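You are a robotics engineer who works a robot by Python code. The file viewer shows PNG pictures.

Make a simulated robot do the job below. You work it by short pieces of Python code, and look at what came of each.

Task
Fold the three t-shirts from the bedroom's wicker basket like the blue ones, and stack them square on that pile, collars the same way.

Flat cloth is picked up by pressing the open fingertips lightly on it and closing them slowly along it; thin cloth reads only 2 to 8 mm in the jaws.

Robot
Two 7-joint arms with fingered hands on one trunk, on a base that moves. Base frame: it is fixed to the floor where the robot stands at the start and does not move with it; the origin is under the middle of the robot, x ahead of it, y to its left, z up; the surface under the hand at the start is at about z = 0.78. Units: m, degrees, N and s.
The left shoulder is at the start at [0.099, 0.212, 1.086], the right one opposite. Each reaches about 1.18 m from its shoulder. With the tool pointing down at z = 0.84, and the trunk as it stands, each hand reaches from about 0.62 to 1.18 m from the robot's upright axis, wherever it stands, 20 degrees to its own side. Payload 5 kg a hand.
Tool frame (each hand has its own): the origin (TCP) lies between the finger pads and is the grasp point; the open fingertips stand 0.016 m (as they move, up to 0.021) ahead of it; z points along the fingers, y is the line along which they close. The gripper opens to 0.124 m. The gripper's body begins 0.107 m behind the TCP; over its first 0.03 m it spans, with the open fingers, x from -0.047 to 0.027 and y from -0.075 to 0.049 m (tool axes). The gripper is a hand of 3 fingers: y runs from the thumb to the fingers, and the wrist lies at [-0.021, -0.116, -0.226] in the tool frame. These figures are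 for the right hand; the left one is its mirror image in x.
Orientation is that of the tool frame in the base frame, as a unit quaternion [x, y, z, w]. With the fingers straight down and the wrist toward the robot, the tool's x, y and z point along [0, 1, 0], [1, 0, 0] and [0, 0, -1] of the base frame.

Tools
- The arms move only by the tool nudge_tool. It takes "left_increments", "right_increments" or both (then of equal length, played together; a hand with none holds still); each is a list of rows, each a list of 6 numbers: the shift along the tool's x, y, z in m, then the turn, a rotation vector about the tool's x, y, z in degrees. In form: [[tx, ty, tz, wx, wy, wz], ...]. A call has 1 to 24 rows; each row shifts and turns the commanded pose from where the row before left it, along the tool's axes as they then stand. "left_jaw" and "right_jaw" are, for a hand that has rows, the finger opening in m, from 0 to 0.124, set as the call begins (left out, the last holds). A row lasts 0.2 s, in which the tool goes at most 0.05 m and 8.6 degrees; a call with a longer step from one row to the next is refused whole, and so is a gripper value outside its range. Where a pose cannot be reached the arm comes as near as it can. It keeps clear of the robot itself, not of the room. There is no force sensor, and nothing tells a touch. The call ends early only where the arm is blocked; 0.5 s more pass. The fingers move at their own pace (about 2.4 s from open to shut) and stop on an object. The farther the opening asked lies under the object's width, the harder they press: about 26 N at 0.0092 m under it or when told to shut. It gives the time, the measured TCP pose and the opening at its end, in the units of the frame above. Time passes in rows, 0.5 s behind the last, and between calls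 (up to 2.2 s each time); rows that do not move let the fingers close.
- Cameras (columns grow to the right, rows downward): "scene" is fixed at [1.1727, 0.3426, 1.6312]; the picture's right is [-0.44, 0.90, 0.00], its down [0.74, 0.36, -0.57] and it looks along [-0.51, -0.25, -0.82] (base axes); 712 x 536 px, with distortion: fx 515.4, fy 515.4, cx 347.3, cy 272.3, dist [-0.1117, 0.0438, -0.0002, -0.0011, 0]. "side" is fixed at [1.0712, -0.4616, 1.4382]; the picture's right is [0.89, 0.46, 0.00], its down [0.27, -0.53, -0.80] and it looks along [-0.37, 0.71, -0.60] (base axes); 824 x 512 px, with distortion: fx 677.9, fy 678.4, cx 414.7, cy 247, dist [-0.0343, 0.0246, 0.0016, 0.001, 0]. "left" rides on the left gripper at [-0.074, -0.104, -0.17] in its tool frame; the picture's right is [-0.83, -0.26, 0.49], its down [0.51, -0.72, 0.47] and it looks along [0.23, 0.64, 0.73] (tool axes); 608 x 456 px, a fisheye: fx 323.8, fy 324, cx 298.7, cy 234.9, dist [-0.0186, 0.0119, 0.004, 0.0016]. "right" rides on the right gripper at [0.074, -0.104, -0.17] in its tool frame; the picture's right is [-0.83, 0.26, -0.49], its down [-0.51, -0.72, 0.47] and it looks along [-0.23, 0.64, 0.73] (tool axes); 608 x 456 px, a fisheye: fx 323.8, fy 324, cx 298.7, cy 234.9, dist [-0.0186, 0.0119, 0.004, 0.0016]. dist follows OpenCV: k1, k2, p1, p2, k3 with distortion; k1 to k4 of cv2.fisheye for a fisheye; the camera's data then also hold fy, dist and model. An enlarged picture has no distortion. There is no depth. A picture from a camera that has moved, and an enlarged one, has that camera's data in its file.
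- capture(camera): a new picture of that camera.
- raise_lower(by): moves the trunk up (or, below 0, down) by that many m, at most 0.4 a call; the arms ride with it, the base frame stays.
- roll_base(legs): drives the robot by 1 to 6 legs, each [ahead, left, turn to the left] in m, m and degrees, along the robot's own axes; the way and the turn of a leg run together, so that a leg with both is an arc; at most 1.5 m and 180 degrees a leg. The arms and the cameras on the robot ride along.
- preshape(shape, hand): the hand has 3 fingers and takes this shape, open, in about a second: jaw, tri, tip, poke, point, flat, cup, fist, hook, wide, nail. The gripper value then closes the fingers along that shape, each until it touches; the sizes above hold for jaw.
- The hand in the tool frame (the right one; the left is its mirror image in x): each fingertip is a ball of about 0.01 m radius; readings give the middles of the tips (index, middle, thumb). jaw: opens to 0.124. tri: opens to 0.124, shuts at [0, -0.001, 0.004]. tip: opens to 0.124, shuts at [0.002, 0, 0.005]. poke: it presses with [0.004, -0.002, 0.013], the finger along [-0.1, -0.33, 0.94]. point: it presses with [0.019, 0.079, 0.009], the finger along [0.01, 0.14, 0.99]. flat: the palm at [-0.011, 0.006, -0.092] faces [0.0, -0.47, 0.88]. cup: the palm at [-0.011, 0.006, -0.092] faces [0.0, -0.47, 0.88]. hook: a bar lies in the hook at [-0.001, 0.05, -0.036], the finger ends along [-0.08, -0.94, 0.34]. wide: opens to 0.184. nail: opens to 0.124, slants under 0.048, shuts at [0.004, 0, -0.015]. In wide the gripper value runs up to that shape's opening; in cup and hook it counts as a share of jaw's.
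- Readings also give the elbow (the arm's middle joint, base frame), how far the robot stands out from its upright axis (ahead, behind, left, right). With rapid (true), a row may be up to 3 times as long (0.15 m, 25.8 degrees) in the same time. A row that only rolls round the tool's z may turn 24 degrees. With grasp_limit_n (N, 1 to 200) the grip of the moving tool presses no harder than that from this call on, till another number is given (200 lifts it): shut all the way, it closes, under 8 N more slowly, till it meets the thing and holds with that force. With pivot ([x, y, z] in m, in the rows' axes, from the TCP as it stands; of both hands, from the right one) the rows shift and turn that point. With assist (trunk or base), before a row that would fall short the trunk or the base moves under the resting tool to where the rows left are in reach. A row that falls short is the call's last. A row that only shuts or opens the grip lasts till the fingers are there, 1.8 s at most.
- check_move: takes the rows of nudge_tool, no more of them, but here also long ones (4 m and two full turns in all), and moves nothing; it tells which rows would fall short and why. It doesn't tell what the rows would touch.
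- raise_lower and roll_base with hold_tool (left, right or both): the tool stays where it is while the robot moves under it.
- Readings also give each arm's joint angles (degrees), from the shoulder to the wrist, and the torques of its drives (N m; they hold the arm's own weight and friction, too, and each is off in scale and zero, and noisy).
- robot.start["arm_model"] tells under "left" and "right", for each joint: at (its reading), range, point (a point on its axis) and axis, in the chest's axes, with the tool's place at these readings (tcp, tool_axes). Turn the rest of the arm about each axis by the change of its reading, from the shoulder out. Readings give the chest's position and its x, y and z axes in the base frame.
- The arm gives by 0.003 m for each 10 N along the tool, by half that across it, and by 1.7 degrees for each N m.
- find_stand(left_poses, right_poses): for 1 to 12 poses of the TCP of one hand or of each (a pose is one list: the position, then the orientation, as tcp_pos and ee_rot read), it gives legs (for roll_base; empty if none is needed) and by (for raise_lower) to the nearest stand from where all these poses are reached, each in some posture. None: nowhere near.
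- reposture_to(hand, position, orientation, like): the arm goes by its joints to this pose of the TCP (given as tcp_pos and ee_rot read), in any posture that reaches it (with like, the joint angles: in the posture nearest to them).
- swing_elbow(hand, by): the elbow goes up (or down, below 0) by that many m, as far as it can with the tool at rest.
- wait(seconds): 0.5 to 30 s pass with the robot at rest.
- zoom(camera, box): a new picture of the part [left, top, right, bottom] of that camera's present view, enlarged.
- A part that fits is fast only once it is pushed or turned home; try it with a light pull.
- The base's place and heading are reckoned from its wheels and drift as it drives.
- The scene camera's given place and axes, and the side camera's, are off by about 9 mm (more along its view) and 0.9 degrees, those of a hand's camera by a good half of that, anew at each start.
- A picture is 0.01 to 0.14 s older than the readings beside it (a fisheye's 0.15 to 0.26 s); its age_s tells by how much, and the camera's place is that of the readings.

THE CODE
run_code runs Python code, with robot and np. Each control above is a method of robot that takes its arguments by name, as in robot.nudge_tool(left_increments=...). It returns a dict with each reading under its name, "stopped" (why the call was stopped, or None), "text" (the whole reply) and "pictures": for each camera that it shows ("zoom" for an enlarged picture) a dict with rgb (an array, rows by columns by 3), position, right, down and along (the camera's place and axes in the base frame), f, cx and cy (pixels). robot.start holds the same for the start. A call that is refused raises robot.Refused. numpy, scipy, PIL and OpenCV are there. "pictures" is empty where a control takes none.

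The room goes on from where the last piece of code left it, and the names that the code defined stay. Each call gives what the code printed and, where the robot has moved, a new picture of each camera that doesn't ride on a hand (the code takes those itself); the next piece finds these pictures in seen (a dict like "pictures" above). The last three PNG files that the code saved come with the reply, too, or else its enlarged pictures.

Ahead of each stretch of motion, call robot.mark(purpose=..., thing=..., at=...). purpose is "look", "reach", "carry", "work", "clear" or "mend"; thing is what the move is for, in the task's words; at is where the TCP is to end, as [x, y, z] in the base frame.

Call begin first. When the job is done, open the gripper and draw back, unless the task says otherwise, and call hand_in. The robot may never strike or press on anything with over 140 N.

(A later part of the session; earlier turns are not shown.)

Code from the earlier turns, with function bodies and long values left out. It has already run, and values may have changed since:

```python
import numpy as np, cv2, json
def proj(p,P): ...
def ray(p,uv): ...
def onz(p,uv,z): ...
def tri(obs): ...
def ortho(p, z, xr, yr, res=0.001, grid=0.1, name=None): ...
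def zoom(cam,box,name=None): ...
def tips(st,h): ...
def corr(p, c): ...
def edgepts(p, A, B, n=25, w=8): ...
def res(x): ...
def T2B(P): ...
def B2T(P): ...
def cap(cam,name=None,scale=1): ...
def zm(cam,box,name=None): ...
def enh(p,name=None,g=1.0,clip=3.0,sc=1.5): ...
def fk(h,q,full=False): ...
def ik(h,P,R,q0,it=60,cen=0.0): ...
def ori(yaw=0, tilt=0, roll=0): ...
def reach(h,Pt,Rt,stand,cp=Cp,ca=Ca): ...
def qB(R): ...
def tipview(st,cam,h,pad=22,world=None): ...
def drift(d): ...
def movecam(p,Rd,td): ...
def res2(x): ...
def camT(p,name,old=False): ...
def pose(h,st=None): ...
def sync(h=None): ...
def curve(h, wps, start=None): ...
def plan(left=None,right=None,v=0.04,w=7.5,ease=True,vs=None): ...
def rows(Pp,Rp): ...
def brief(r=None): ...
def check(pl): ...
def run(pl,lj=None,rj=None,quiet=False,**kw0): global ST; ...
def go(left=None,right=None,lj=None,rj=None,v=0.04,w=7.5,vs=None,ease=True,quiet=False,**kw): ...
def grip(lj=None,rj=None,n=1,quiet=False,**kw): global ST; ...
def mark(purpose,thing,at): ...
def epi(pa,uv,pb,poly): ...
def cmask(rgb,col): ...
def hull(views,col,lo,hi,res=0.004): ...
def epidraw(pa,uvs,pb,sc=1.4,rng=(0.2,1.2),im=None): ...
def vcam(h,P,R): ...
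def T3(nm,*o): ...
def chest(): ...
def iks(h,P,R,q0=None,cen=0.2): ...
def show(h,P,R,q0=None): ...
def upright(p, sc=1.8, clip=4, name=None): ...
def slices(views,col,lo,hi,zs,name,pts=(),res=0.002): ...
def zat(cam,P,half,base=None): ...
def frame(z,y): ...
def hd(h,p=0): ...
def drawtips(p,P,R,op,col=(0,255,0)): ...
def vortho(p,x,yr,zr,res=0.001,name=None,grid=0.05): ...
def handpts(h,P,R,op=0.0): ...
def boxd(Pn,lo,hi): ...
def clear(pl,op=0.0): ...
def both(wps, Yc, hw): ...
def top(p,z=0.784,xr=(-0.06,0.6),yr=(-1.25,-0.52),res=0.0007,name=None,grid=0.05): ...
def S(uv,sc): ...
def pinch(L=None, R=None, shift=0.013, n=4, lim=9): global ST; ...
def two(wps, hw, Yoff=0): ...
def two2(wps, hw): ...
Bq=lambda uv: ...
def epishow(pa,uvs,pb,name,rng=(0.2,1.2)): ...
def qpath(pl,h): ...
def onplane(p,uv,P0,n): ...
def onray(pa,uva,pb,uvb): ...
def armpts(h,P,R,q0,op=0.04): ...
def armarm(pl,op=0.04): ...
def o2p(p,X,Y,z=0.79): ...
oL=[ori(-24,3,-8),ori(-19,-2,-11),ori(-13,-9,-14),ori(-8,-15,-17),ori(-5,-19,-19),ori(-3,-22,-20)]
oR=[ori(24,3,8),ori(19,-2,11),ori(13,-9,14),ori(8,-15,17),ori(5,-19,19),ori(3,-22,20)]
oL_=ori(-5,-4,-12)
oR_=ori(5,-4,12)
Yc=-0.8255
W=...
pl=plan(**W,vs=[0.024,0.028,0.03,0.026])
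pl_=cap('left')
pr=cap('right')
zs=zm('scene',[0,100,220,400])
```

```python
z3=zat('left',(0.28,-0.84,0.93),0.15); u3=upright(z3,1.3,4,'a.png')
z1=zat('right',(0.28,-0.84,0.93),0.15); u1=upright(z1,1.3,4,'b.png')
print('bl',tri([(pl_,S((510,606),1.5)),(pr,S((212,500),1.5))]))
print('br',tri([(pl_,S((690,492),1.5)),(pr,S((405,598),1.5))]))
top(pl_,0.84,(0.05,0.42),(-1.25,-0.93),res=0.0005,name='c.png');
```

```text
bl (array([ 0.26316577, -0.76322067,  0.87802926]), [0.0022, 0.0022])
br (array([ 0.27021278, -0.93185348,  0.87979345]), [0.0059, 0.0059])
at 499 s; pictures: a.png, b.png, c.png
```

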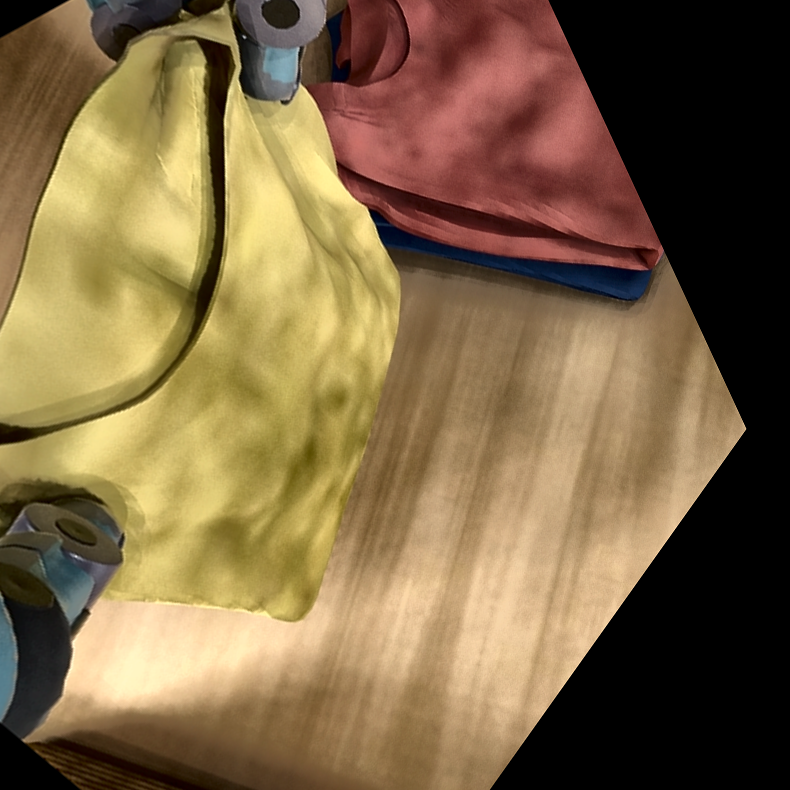

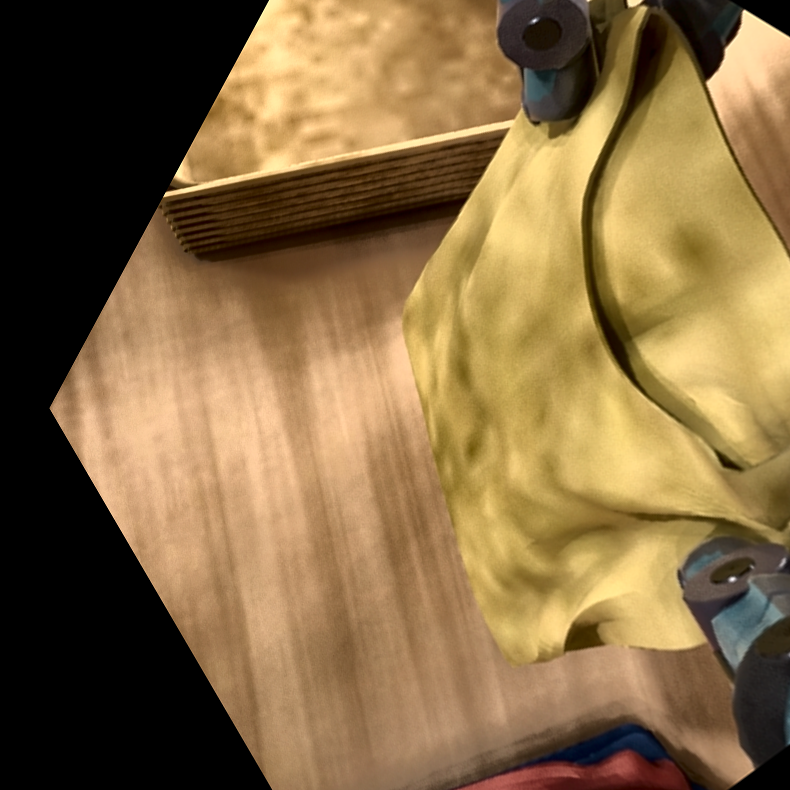

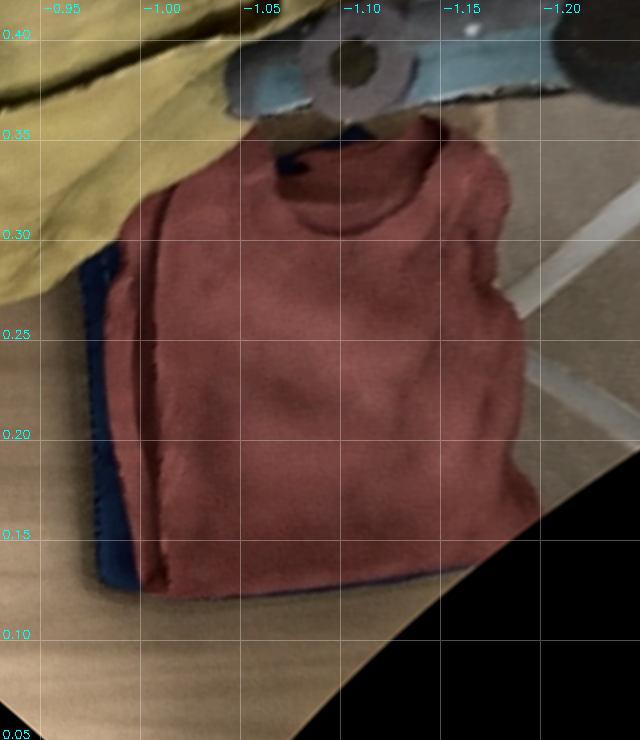

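```python
W=two2([(0.235,-0.965,1.095,8,-2,17,0),(0.165,-1.097,1.075,8,-4,17,2)],0.0705)
pl=plan(**W,vs=[0.03,0.024]); clear(pl)
run(pl)
pl_=cap('left'); pr=cap('right')
z3=zat('left',(0.2,-1.10,0.87),0.17); u3=upright(z3,1.4,4,'a.png')
z1=zat('right',(0.2,-1.09,0.87),0.17); u1=upright(z1,1.4,4,'b.png')
zs=zm('scene',[0,100,140,330]); u2=upright(zs,1.3,3,'c.png');
```

```text
left clear: basket 0.214@0 table 0.265 pile 0.202 arm 0.244 ikerr 0.000 end q [114   8 -73 102  56 -88  88]
right clear: basket 0.310@0 table 0.265 pile 0.202 arm 0.219 ikerr 0.000 end q [ 74  75 -25 108  91 -76  21]
hand-hand 0.077@0
t=502.5 stop=None
 left p=[ 0.1599 -1.0274  1.0749] err=[-2.6 -0.9 -0.1] 0.3deg open=0.0000 q=[114   8 -73 102  56 -88  88] el=[ 0.06 -0.5   1.17]
 right p=[ 0.1627 -1.1677  1.078 ] err=[-4.7 -0.2  3. ] 0.6deg open=0.0001 q=[ 74  76 -26 108  91 -76  22] el=[-0.3  -1.42  1.13]
at 503 s; pictures: scene, side, a.png, b.png, c.png
```

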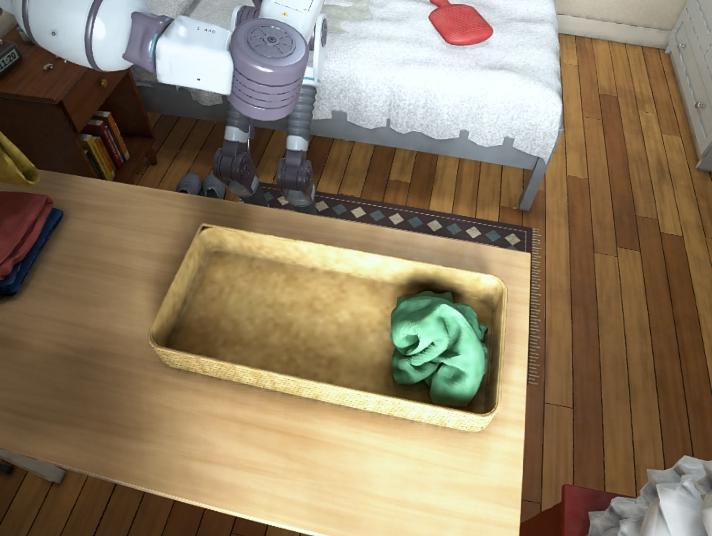

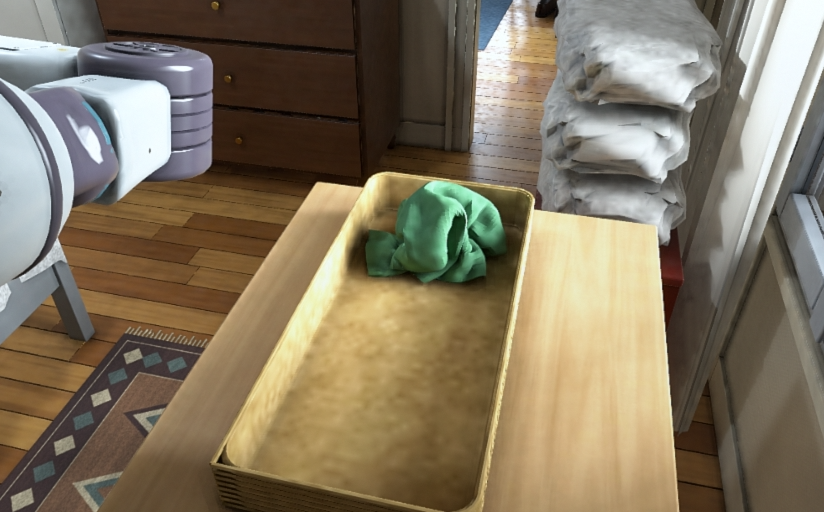

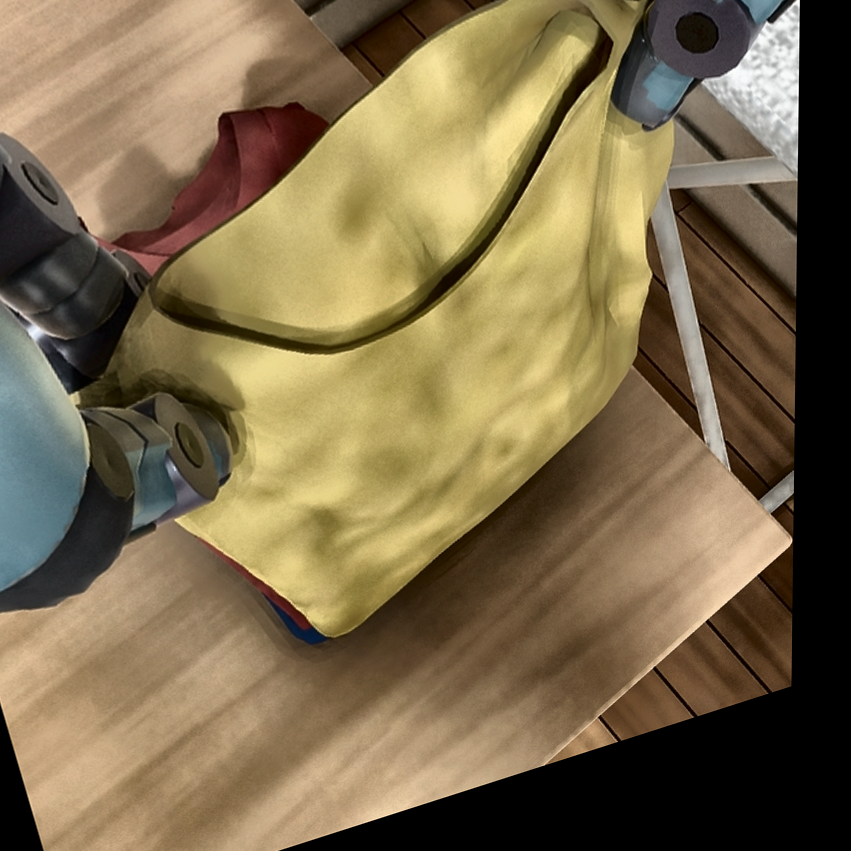

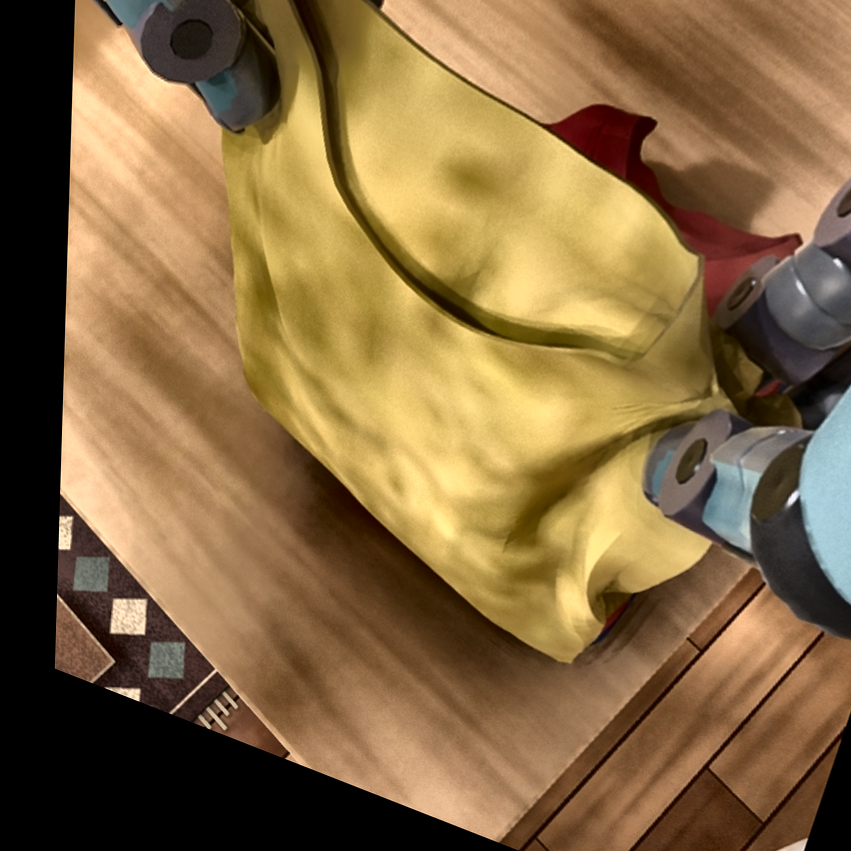

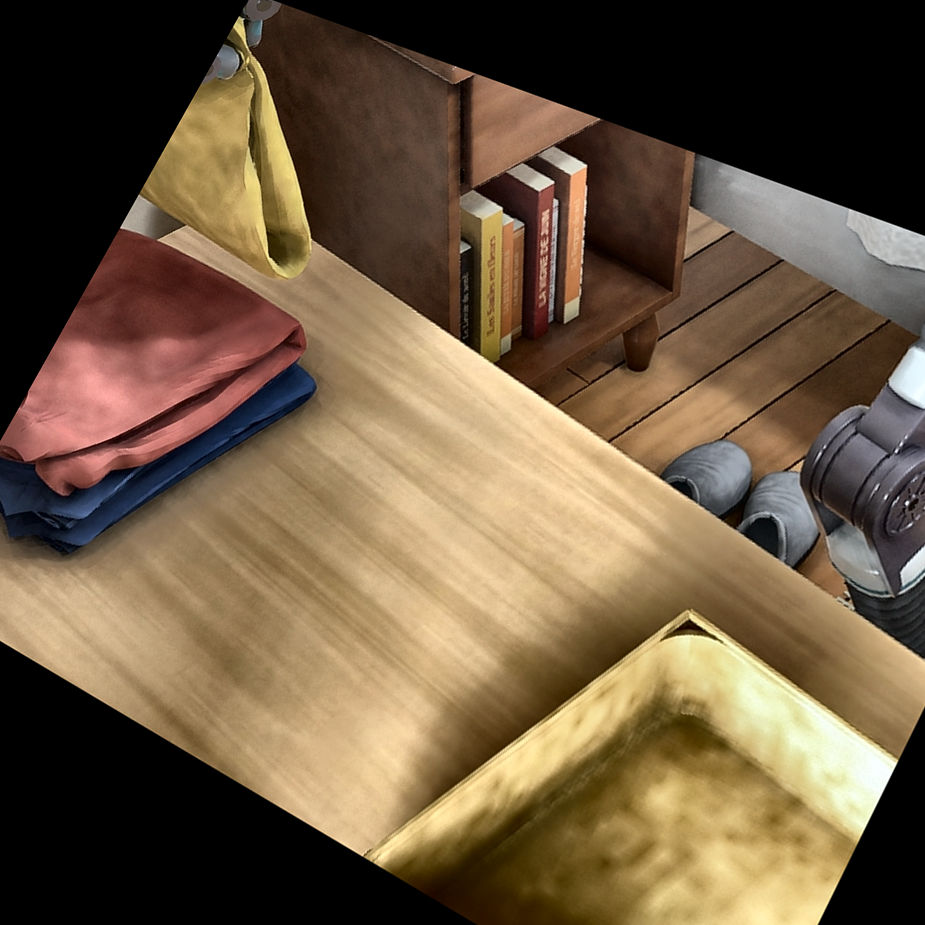

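```python
print('bl',tri([(u3,(340,636)),(u1,(248,388)),(u2,(305,262))]))
print('bl low',[ (lambda X:X)(onplane(u2,(285,278),np.array([0,-1.018,0]),np.array([0,1,0]))).round(3)])
print('br',tri([(u3,(636,365)),(u1,(570,662))]))
print('red near-left',tri([(u3,(312,630)),(u2,(305,345))]))
print('red top near', onplane(u2,(300,325),np.array([0,-1.012,0]),np.array([0,1,0])).round(3), onplane(u2,(300,360),np.array([0,-1.0,0]),np.array([0,1,0])).round(3))
print('neck R',tri([(u3,(220,115)),(u1,(800,235))]),'neck L',tri([(u3,(100,238)),(u1,(655,120))]))
```

```text
bl (array([ 0.1046733 , -1.02094245,  0.8870901 ]), [0.0021, 0.0038, 0.004])
bl low [array([ 0.129, -1.018,  0.886])]
br (array([ 0.11589059, -1.19581848,  0.88600177]), [0.0028, 0.0028])
red near-left (array([ 0.12018584, -1.01213038,  0.82691811]), [0.0009, 0.0009])
red top near [ 0.124 -1.012  0.847] [ 0.136 -1.     0.83 ]
neck R (array([ 0.36307193, -1.13726628,  0.84346936]), [0.0002, 0.0002]) neck L (array([ 0.33602559, -1.04734197,  0.86710142]), [0.0074, 0.0074])
at 503 s; pictures: none, as the robot has not moved
```

```python
W=two2([(0.181,-1.093,1.04,8,-4,16,3),(0.237,-1.091,0.996,7,-5,15,3),(0.292,-1.088,0.933,6,-6,14,3),(0.320,-1.086,0.874,5,-8,13,3)],0.0705)
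pl=plan(**W,vs=[0.018,0.022,0.022,0.017]); r=check(pl); clear(pl)
mark('carry','folded yellow t-shirt onto the pile',(0.316,-1.016,0.874))
run(pl)
pl_=cap('left'); pr=cap('right'); top(pl_,0.86,(0.05,0.42),(-1.25,-0.93),res=0.0004,name='a.png'); top(pr,0.86,(0.05,0.42),(-1.25,-0.93),res=0.0004,name='b.png');
zs=zm('scene',[0,130,140,330]); u2=upright(zs,1.3,3,'c.png');
```

```text
check: every row is in reach
left fingertips at the last pose, as now bent (base frame): [[0.968, -0.507, 0.873], [0.966, -0.485, 0.866], [0.946, -0.503, 0.874]]
right fingertips at the last pose, as now bent (base frame): [[1.005, -0.624, 0.872], [1.013, -0.646, 0.867], [0.988, -0.64, 0.875]]
left clear: basket 0.315@15 table 0.074 pile 0.002 arm 0.167 ikerr 0.000 end q [105   4 -81  75  51 -71  74]
right clear: basket 0.483@15 table 0.074 pile 0.002 arm 0.212 ikerr 0.000 end q [ 78  53 -38  83  72 -72  11]
hand-hand 0.043@15
t=506.2 stop=None
 left p=[ 0.3152 -1.0166  0.8747] err=[-1.1 -1.   0.7] 0.4deg open=0.0000 q=[105   4 -81  75  51 -71  74] el=[ 0.05 -0.53  1.09]
 right p=[ 0.3193 -1.1571  0.8766] err=[-4.4 -0.7  2.6] 0.4deg open=0.0001 q=[ 78  54 -38  84  72 -72  12] el=[-0.18 -1.33  1.02]
at 506 s; pictures: scene, side, a.png, b.png, c.png
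```

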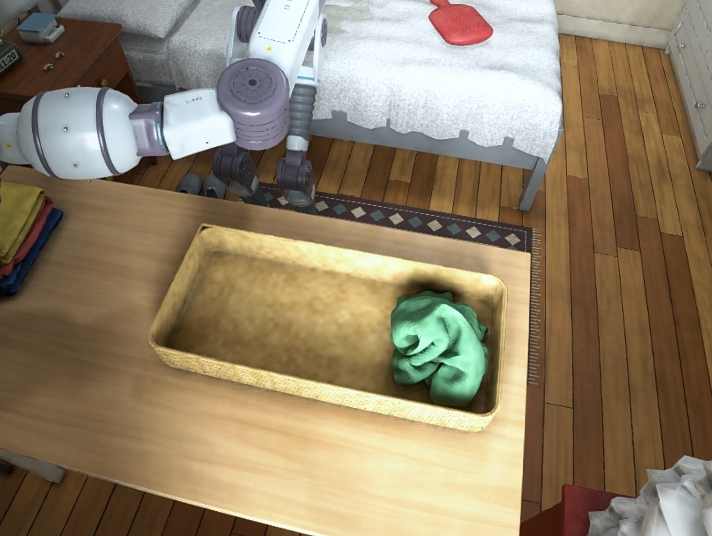

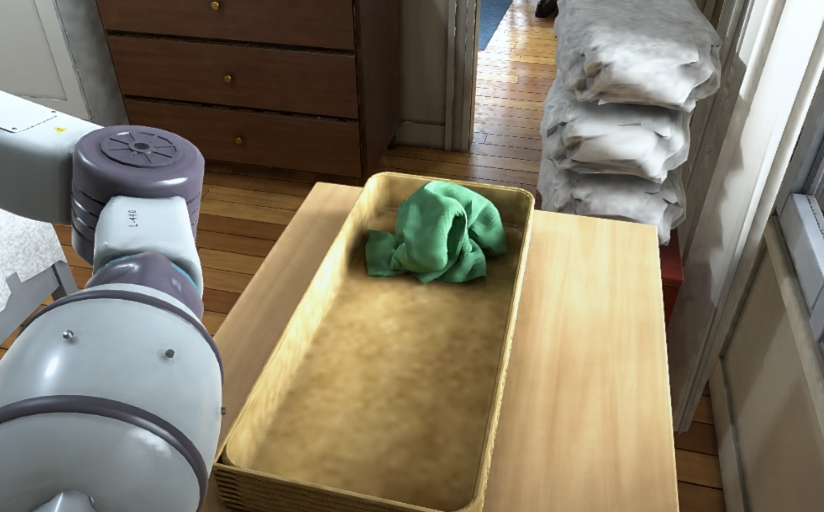

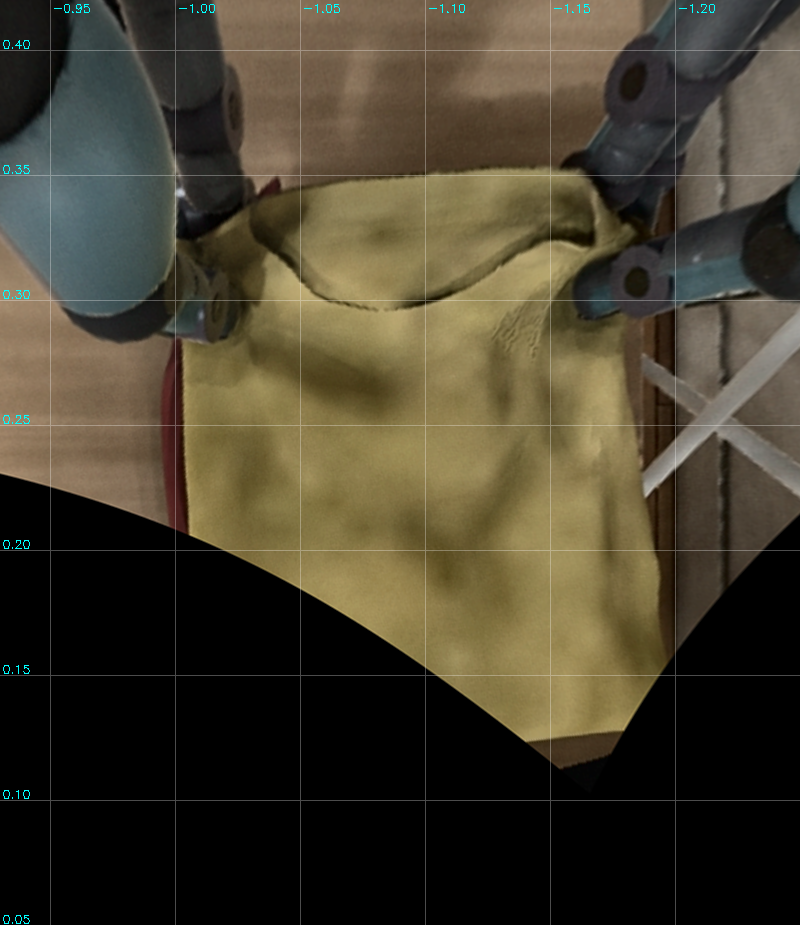

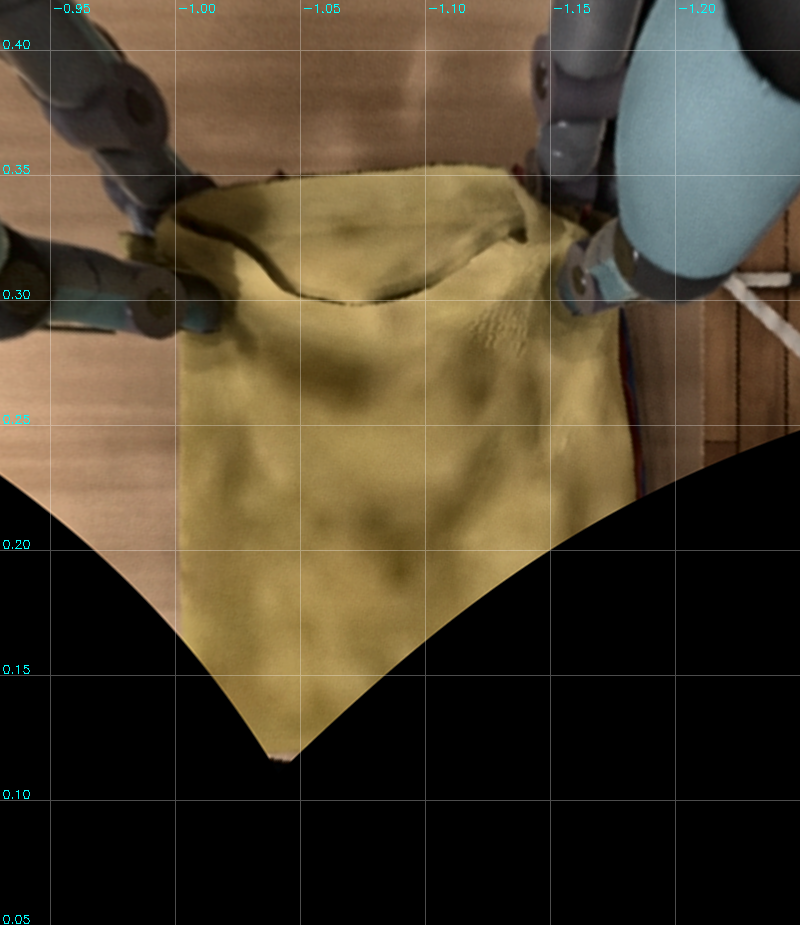

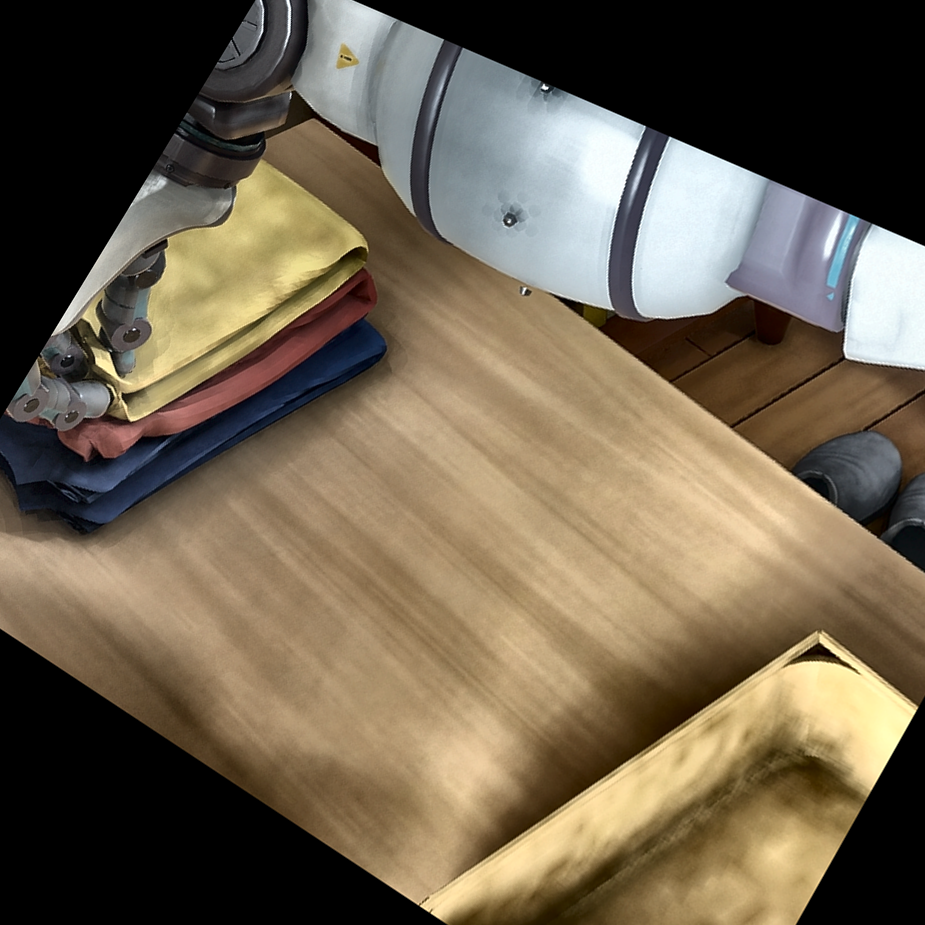

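```python
W=two2([(0.341,-1.085,0.885,5,-7,13,3),(0.371,-1.083,0.905,5,-5,13,3),(0.385,-1.07,0.965,5,0,13,2)],0.072)
pl=plan(**W,vs=[0.0048,0.014,0.025]); clear(pl,0.05)
mark('clear','folded yellow t-shirt',(0.383,-0.998,0.965))
run(pl,lj=0.05,rj=0.05)
pl_=cap('left'); pr=cap('right'); top(pl_,0.87,(0.05,0.42),(-1.25,-0.93),res=0.0004,name='a.png'); top(pr,0.87,(0.05,0.42),(-1.25,-0.93),res=0.0004,name='b.png');
zs=zm('scene',[0,130,140,330]); u2=upright(zs,1.3,3,'c.png');
```

```text
left clear: basket 0.315@1 table 0.070 pile -0.002 arm 0.167 ikerr 0.000 end q [111   4 -79  71  50 -70  70]
right clear: basket 0.477@11 table 0.070 pile -0.002 arm 0.210 ikerr 0.000 end q [ 86  49 -37  80  68 -71  13]
hand-hand 0.043@0
t=509.4 stop=None
 left p=[ 0.3799 -0.9993  0.9661] err=[-2.6 -1.3  1.1] 0.2deg open=0.0507 q=[111   4 -79  72  50 -70  71] el=[ 0.05 -0.54  1.14]
 right p=[ 0.3839 -1.1443  0.9684] err=[-3.6 -2.4  3.4] 0.2deg open=0.0518 q=[ 86  50 -37  81  69 -72  13] el=[-0.13 -1.31  1.05]
at 509 s; pictures: scene, side, a.png, b.png, c.png
```

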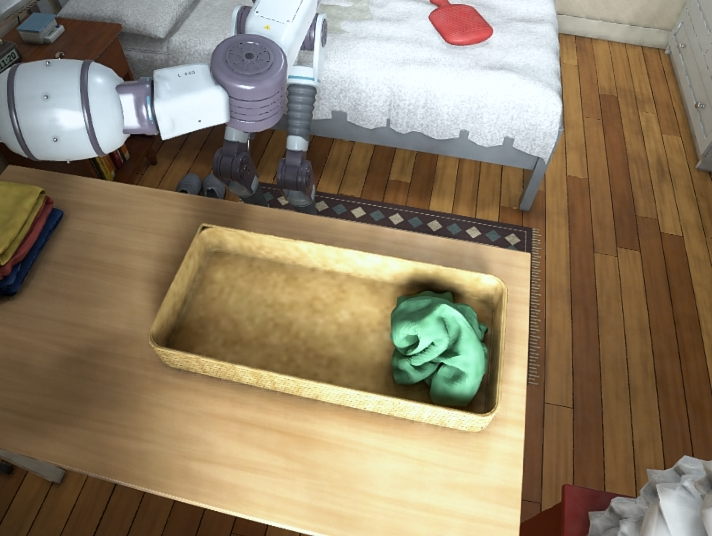

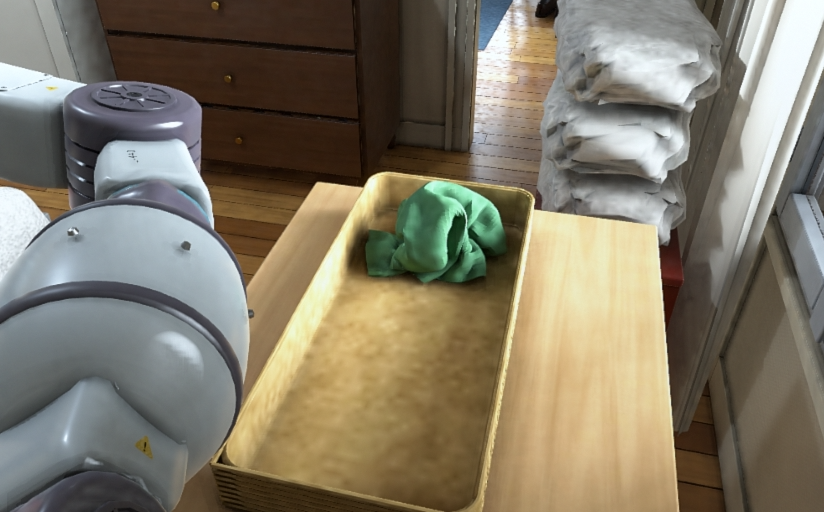

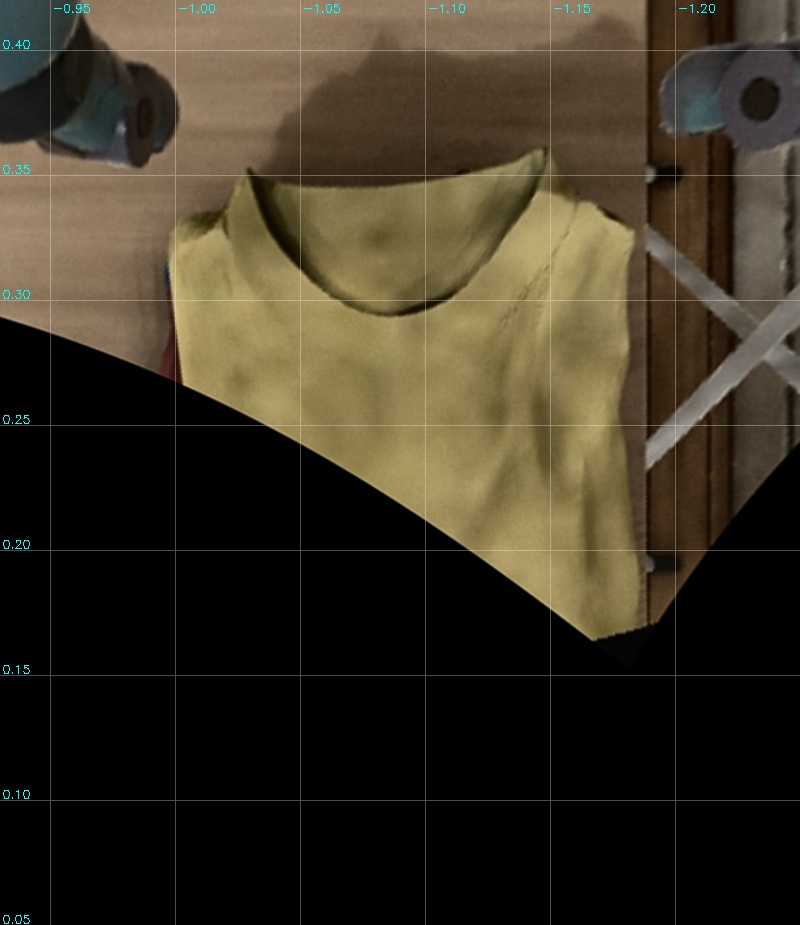

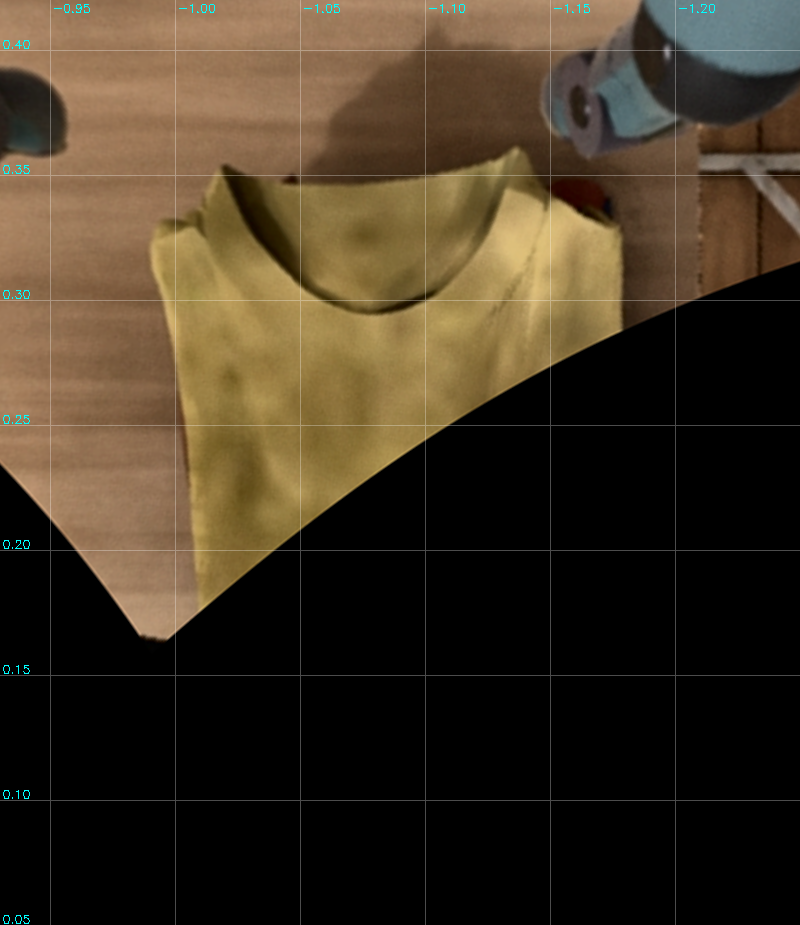

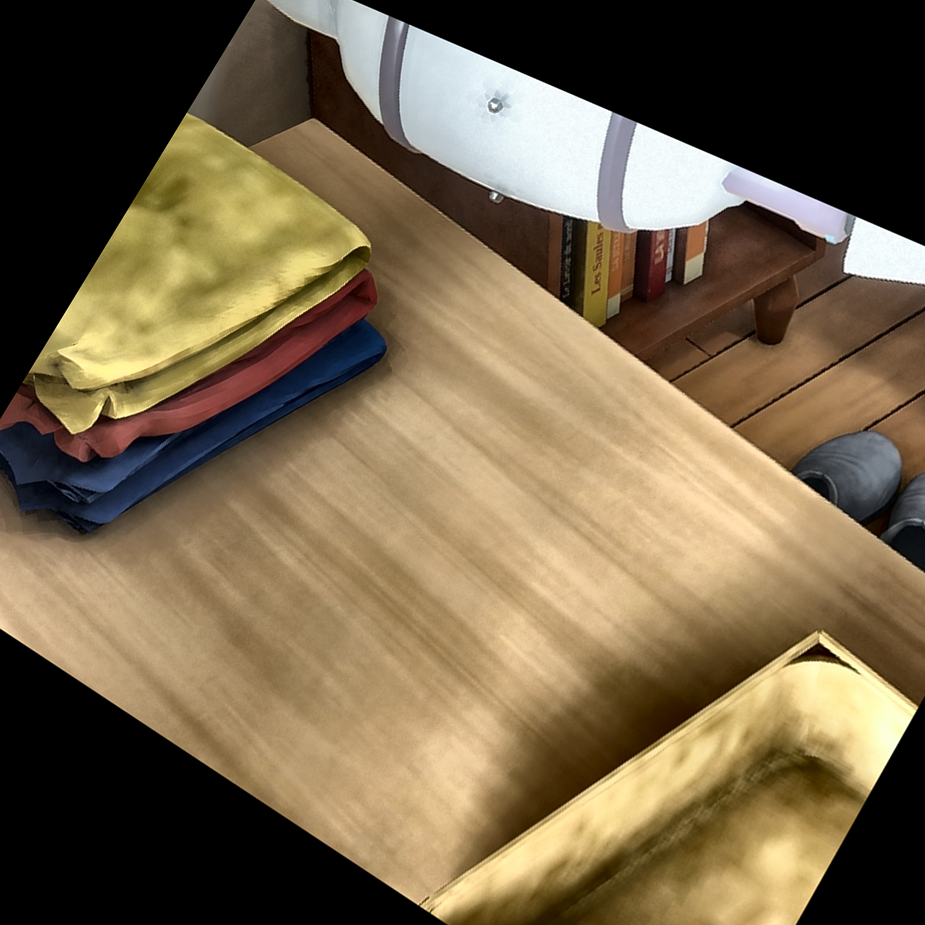

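```python
def o2p(p,X,Y,z): return proj(p,np.array([[X,Y,z]]))[0]
print('neck L',tri([(pl_,o2p(pl_,0.352,-1.029,0.87)),(pr,o2p(pr,0.354,-1.020,0.87))]),'neck R',tri([(pl_,o2p(pl_,0.361,-1.148,0.87)),(pr,o2p(pr,0.361,-1.137,0.87))]),'scoop',tri([(pl_,o2p(pl_,0.294,-1.087,0.87)),(pr,o2p(pr,0.295,-1.079,0.87))]))
PILE=((0.115,-1.2,0),(0.365,-0.99,0.885))
g1=zm('scene',[375,278,505,418]); enh(g1,'a.png',sc=1.7,clip=4)
g2=zm('side',[355,170,520,295]); enh(g2,'b.png',sc=1.4,clip=4)
```

```text
neck L (array([ 0.34620572, -1.02895297,  0.89453638]), [0.0011, 0.0011]) neck R (array([ 0.35181011, -1.13533607,  0.90010243]), [0.0003, 0.0003]) scoop (array([ 0.29293895, -1.08238574,  0.8923377 ]), [0.0007, 0.0007])
at 509 s; pictures: a.png, b.png
```

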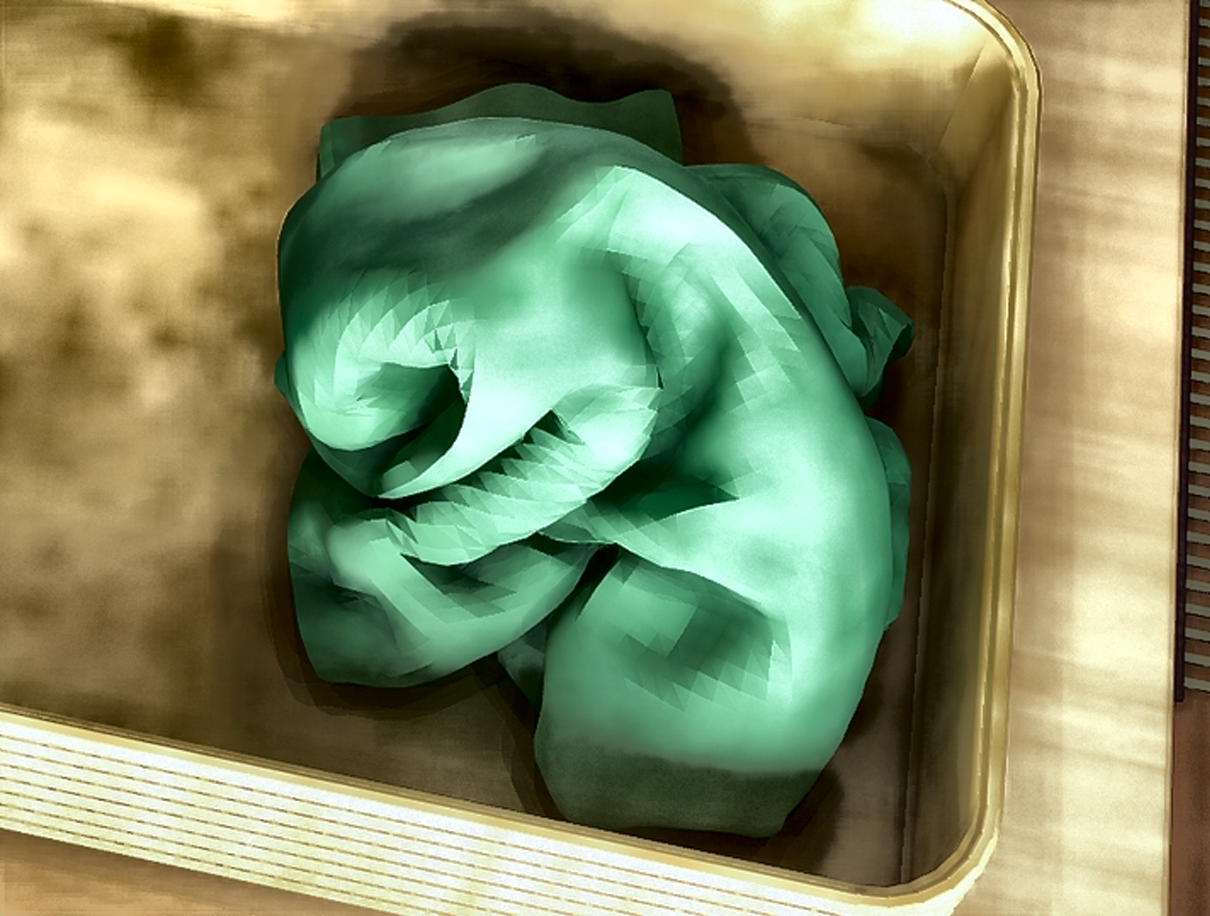

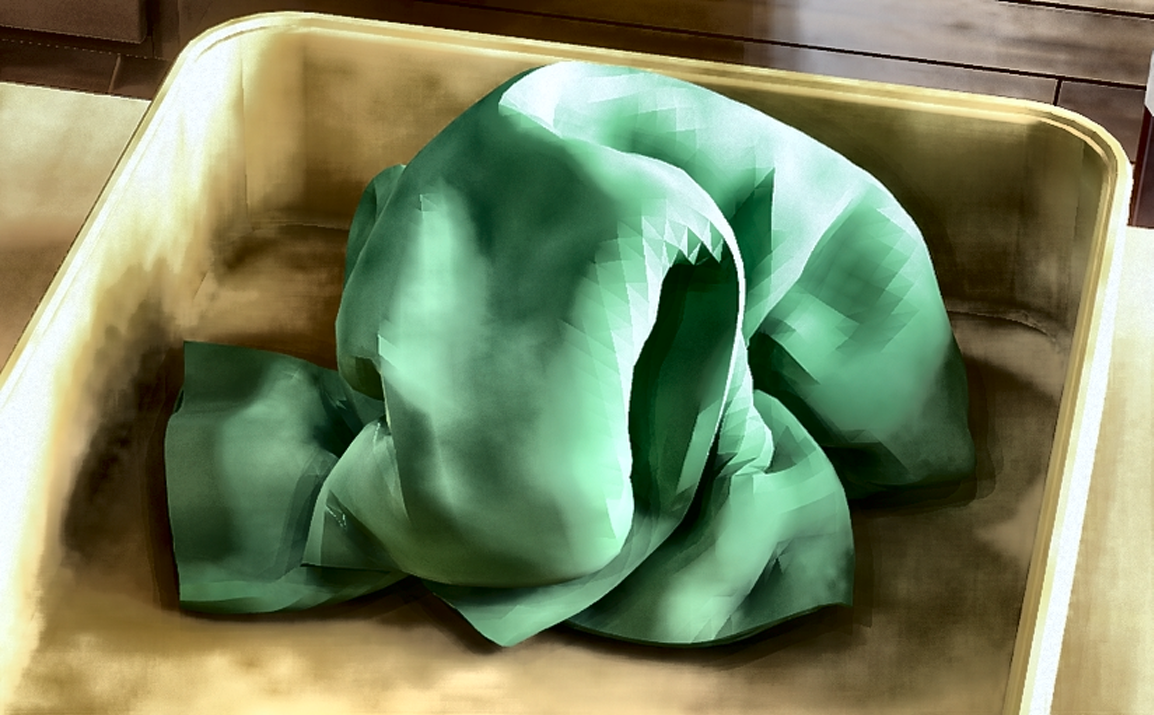

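```python
rid=[S(p,1.4) for p in [(500,95),(530,70),(570,60),(640,68),(720,92),(800,130),(870,178),(910,220),(940,300),(970,430)]]
for uv in [(620,180),(690,215),(760,285),(810,370),(835,470),(840,570),(830,660)]:
    print(uv,epi(g1,S(uv,1.7),g2,rid))
print('apex',tri([(g1,S((610,172),1.7)),(g2,S((505,98),1.4))]))
print('arch',tri([(g1,S((455,365),1.7)),(g2,S((720,255),1.4))]))
print('sleeve corners',tri([(g1,S((668,92),1.7)),(g2,S((185,342),1.4))]),tri([(g1,S((325,122),1.7)),(g2,S((180,605),1.4))]))
print('tip',tri([(g1,S((275,378),1.7)),(g2,S((502,645),1.4))]),'corner',tri([(g1,S((318,680),1.7)),(g2,S((852,603),1.4))]))
print('far corner',tri([(g1,S((570,822),1.7)),(g2,S((975,470),1.4))]))
top(g1,0.87,(0.12,0.42),(-0.34,-0.04),res=0.0003,name='a.png');
```

```text
(620, 180) (array([ 0.25665248, -0.17519992,  0.92088278]), [0.0, 0.0])
(690, 215) (array([ 0.25643166, -0.15612543,  0.9104611 ]), [0.0, 0.0])
(760, 285) (array([ 0.26580959, -0.13574057,  0.89922042]), [0.0, 0.0])
(810, 370) (array([ 0.28036347, -0.11976727,  0.88756221]), [0.0, 0.0])
(835, 470) (array([ 0.30021113, -0.10950633,  0.87524271]), [0.0001, 0.0001])
(840, 570) (array([ 0.32021892, -0.10389639,  0.86193847]), [0.0001, 0.0001])
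(830, 660) (array([ 0.33814016, -0.10204686,  0.84776567]), [0.0, 0.0])
apex (array([ 0.24787295, -0.17695971,  0.91090169]), [0.0006, 0.0006])
arch (array([ 0.30654813, -0.20760257,  0.89509924]), [0.0037, 0.0037])
sleeve corners (array([ 0.15021258, -0.1551071 ,  0.80313483]), [0.0004, 0.0004]) (array([ 0.17630382, -0.25227516,  0.79119197]), [0.0016, 0.0016])
tip (array([ 0.2636671 , -0.25203354,  0.7937138 ]), [0.001, 0.001]) corner (array([ 0.35148442, -0.22526022,  0.80192263]), [0.0004, 0.0004])
far corner (array([ 0.37423819, -0.15551566,  0.79741141]), [0.0002, 0.0002])
at 509 s; pictures: a.png
```

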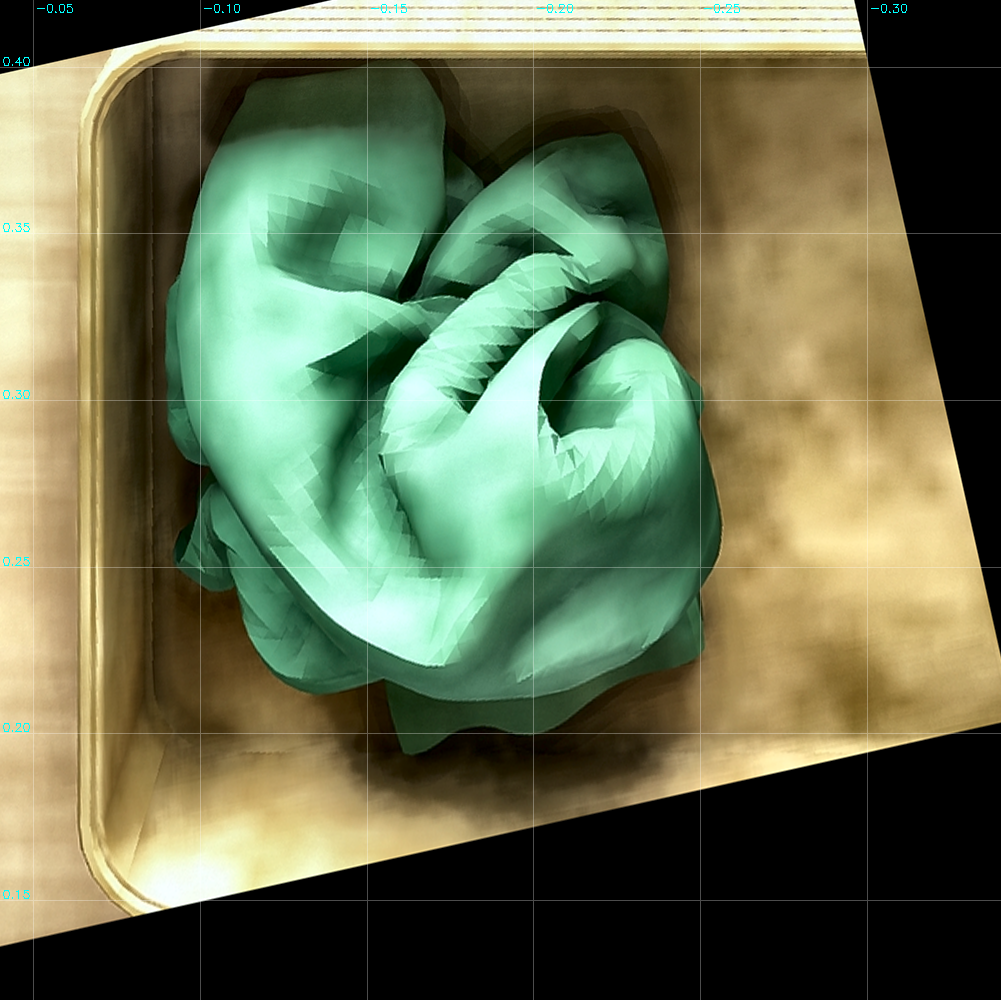

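```python
Lg=ori(-25,0,0)
Rw=frame(hd(12,12),hd(102))
pl=plan(left=[((0.35,-0.80,1.02),ori(-10,0,-9)),((0.29,-0.40,1.04),ori(-19,0,-3)),((0.256,-0.175,1.0),Lg),((0.256,-0.152,0.96),Lg)],
        right=[((0.35,-1.10,1.01),ori(28,0,0)),((0.24,-1.0,1.05),ori(70,0,-40)),((0.14,-0.89,1.065),ori(95,0,-85)),((0.11,-0.85,1.07),Rw)],vs=[0.045,0.047,0.045,0.03],w=8)
print(len(pl['left'][0])); r=check(pl); clear(pl,0.045); armarm(pl); qpath(pl,'left'); qpath(pl,'right')
```

```text
25
check: every row is in reach
left fingertips at the last pose, as now bent (base frame): [[0.737, 0.311, 0.953], [0.742, 0.336, 0.953], [0.669, 0.334, 0.955]]
right fingertips at the last pose, as now bent (base frame): [[0.716, -0.352, 1.065], [0.711, -0.353, 1.088], [0.743, -0.417, 1.072]]
left clear: basket 0.103@24 table 0.164 pile 0.066 arm 0.217 ikerr 0.000 end q [102  77 -69  83  99 -58 -23]
right clear: basket 0.243@24 table 0.158 pile 0.066 arm 0.208 ikerr 0.000 end q [ 41  59 -29 141  -1 -10 -39]
hand-hand 0.045@0
arm-arm [0.045 0.061 0.089 0.123 0.158 0.193 0.229 0.269 0.303 0.303 0.303 0.303
 0.303 0.303 0.303 0.303 0.303 0.303 0.303 0.303 0.303 0.303 0.303 0.303
 0.303]
[[111   4 -79  71  50 -70  70   6 -54 114   0]
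 [113  16 -78  83  54 -72  65   5 -44 115   0]
 [113  30 -76  94  60 -73  56   1 -33 116   0]
 [112  44 -73 100  66 -70  45  -5 -23 116   0]
 [111  57 -71 102  74 -67  30 -13 -15 117   0]
 [110  67 -70  99  83 -65  13 -20 -11 118   0]
 [107  74 -68  93  92 -63  -5 -26  -8 118   0]
 [105  77 -68  86  98 -61 -19 -28  -8 118   0]
 [102  77 -69  83  99 -58 -23 -28  -8 117   0]]
[[  87   49  -37   80   69  -71   13  -13 -131  104    0]
 [  89   50  -39   83   70  -74    5  -13 -131  106    0]
 [  90   51  -40   90   70  -76   -5  -13 -132  107    0]
 [  88   55  -40  102   68  -72  -14  -16 -134  107    0]
 [  85   58  -41  114   66  -67  -24  -18 -136  107    0]
 [  81   63  -41  125   60  -59  -32  -22 -137  107    0]
 [  69   68  -39  137   41  -40  -33  -27 -139  106    0]
 [  54   67  -35  142   16  -24  -35  -31 -139  103    0]
 [  41   59  -29  141   -1  -10  -39  -34 -136   95    0]]
at 509 s; pictures: scene, side
```

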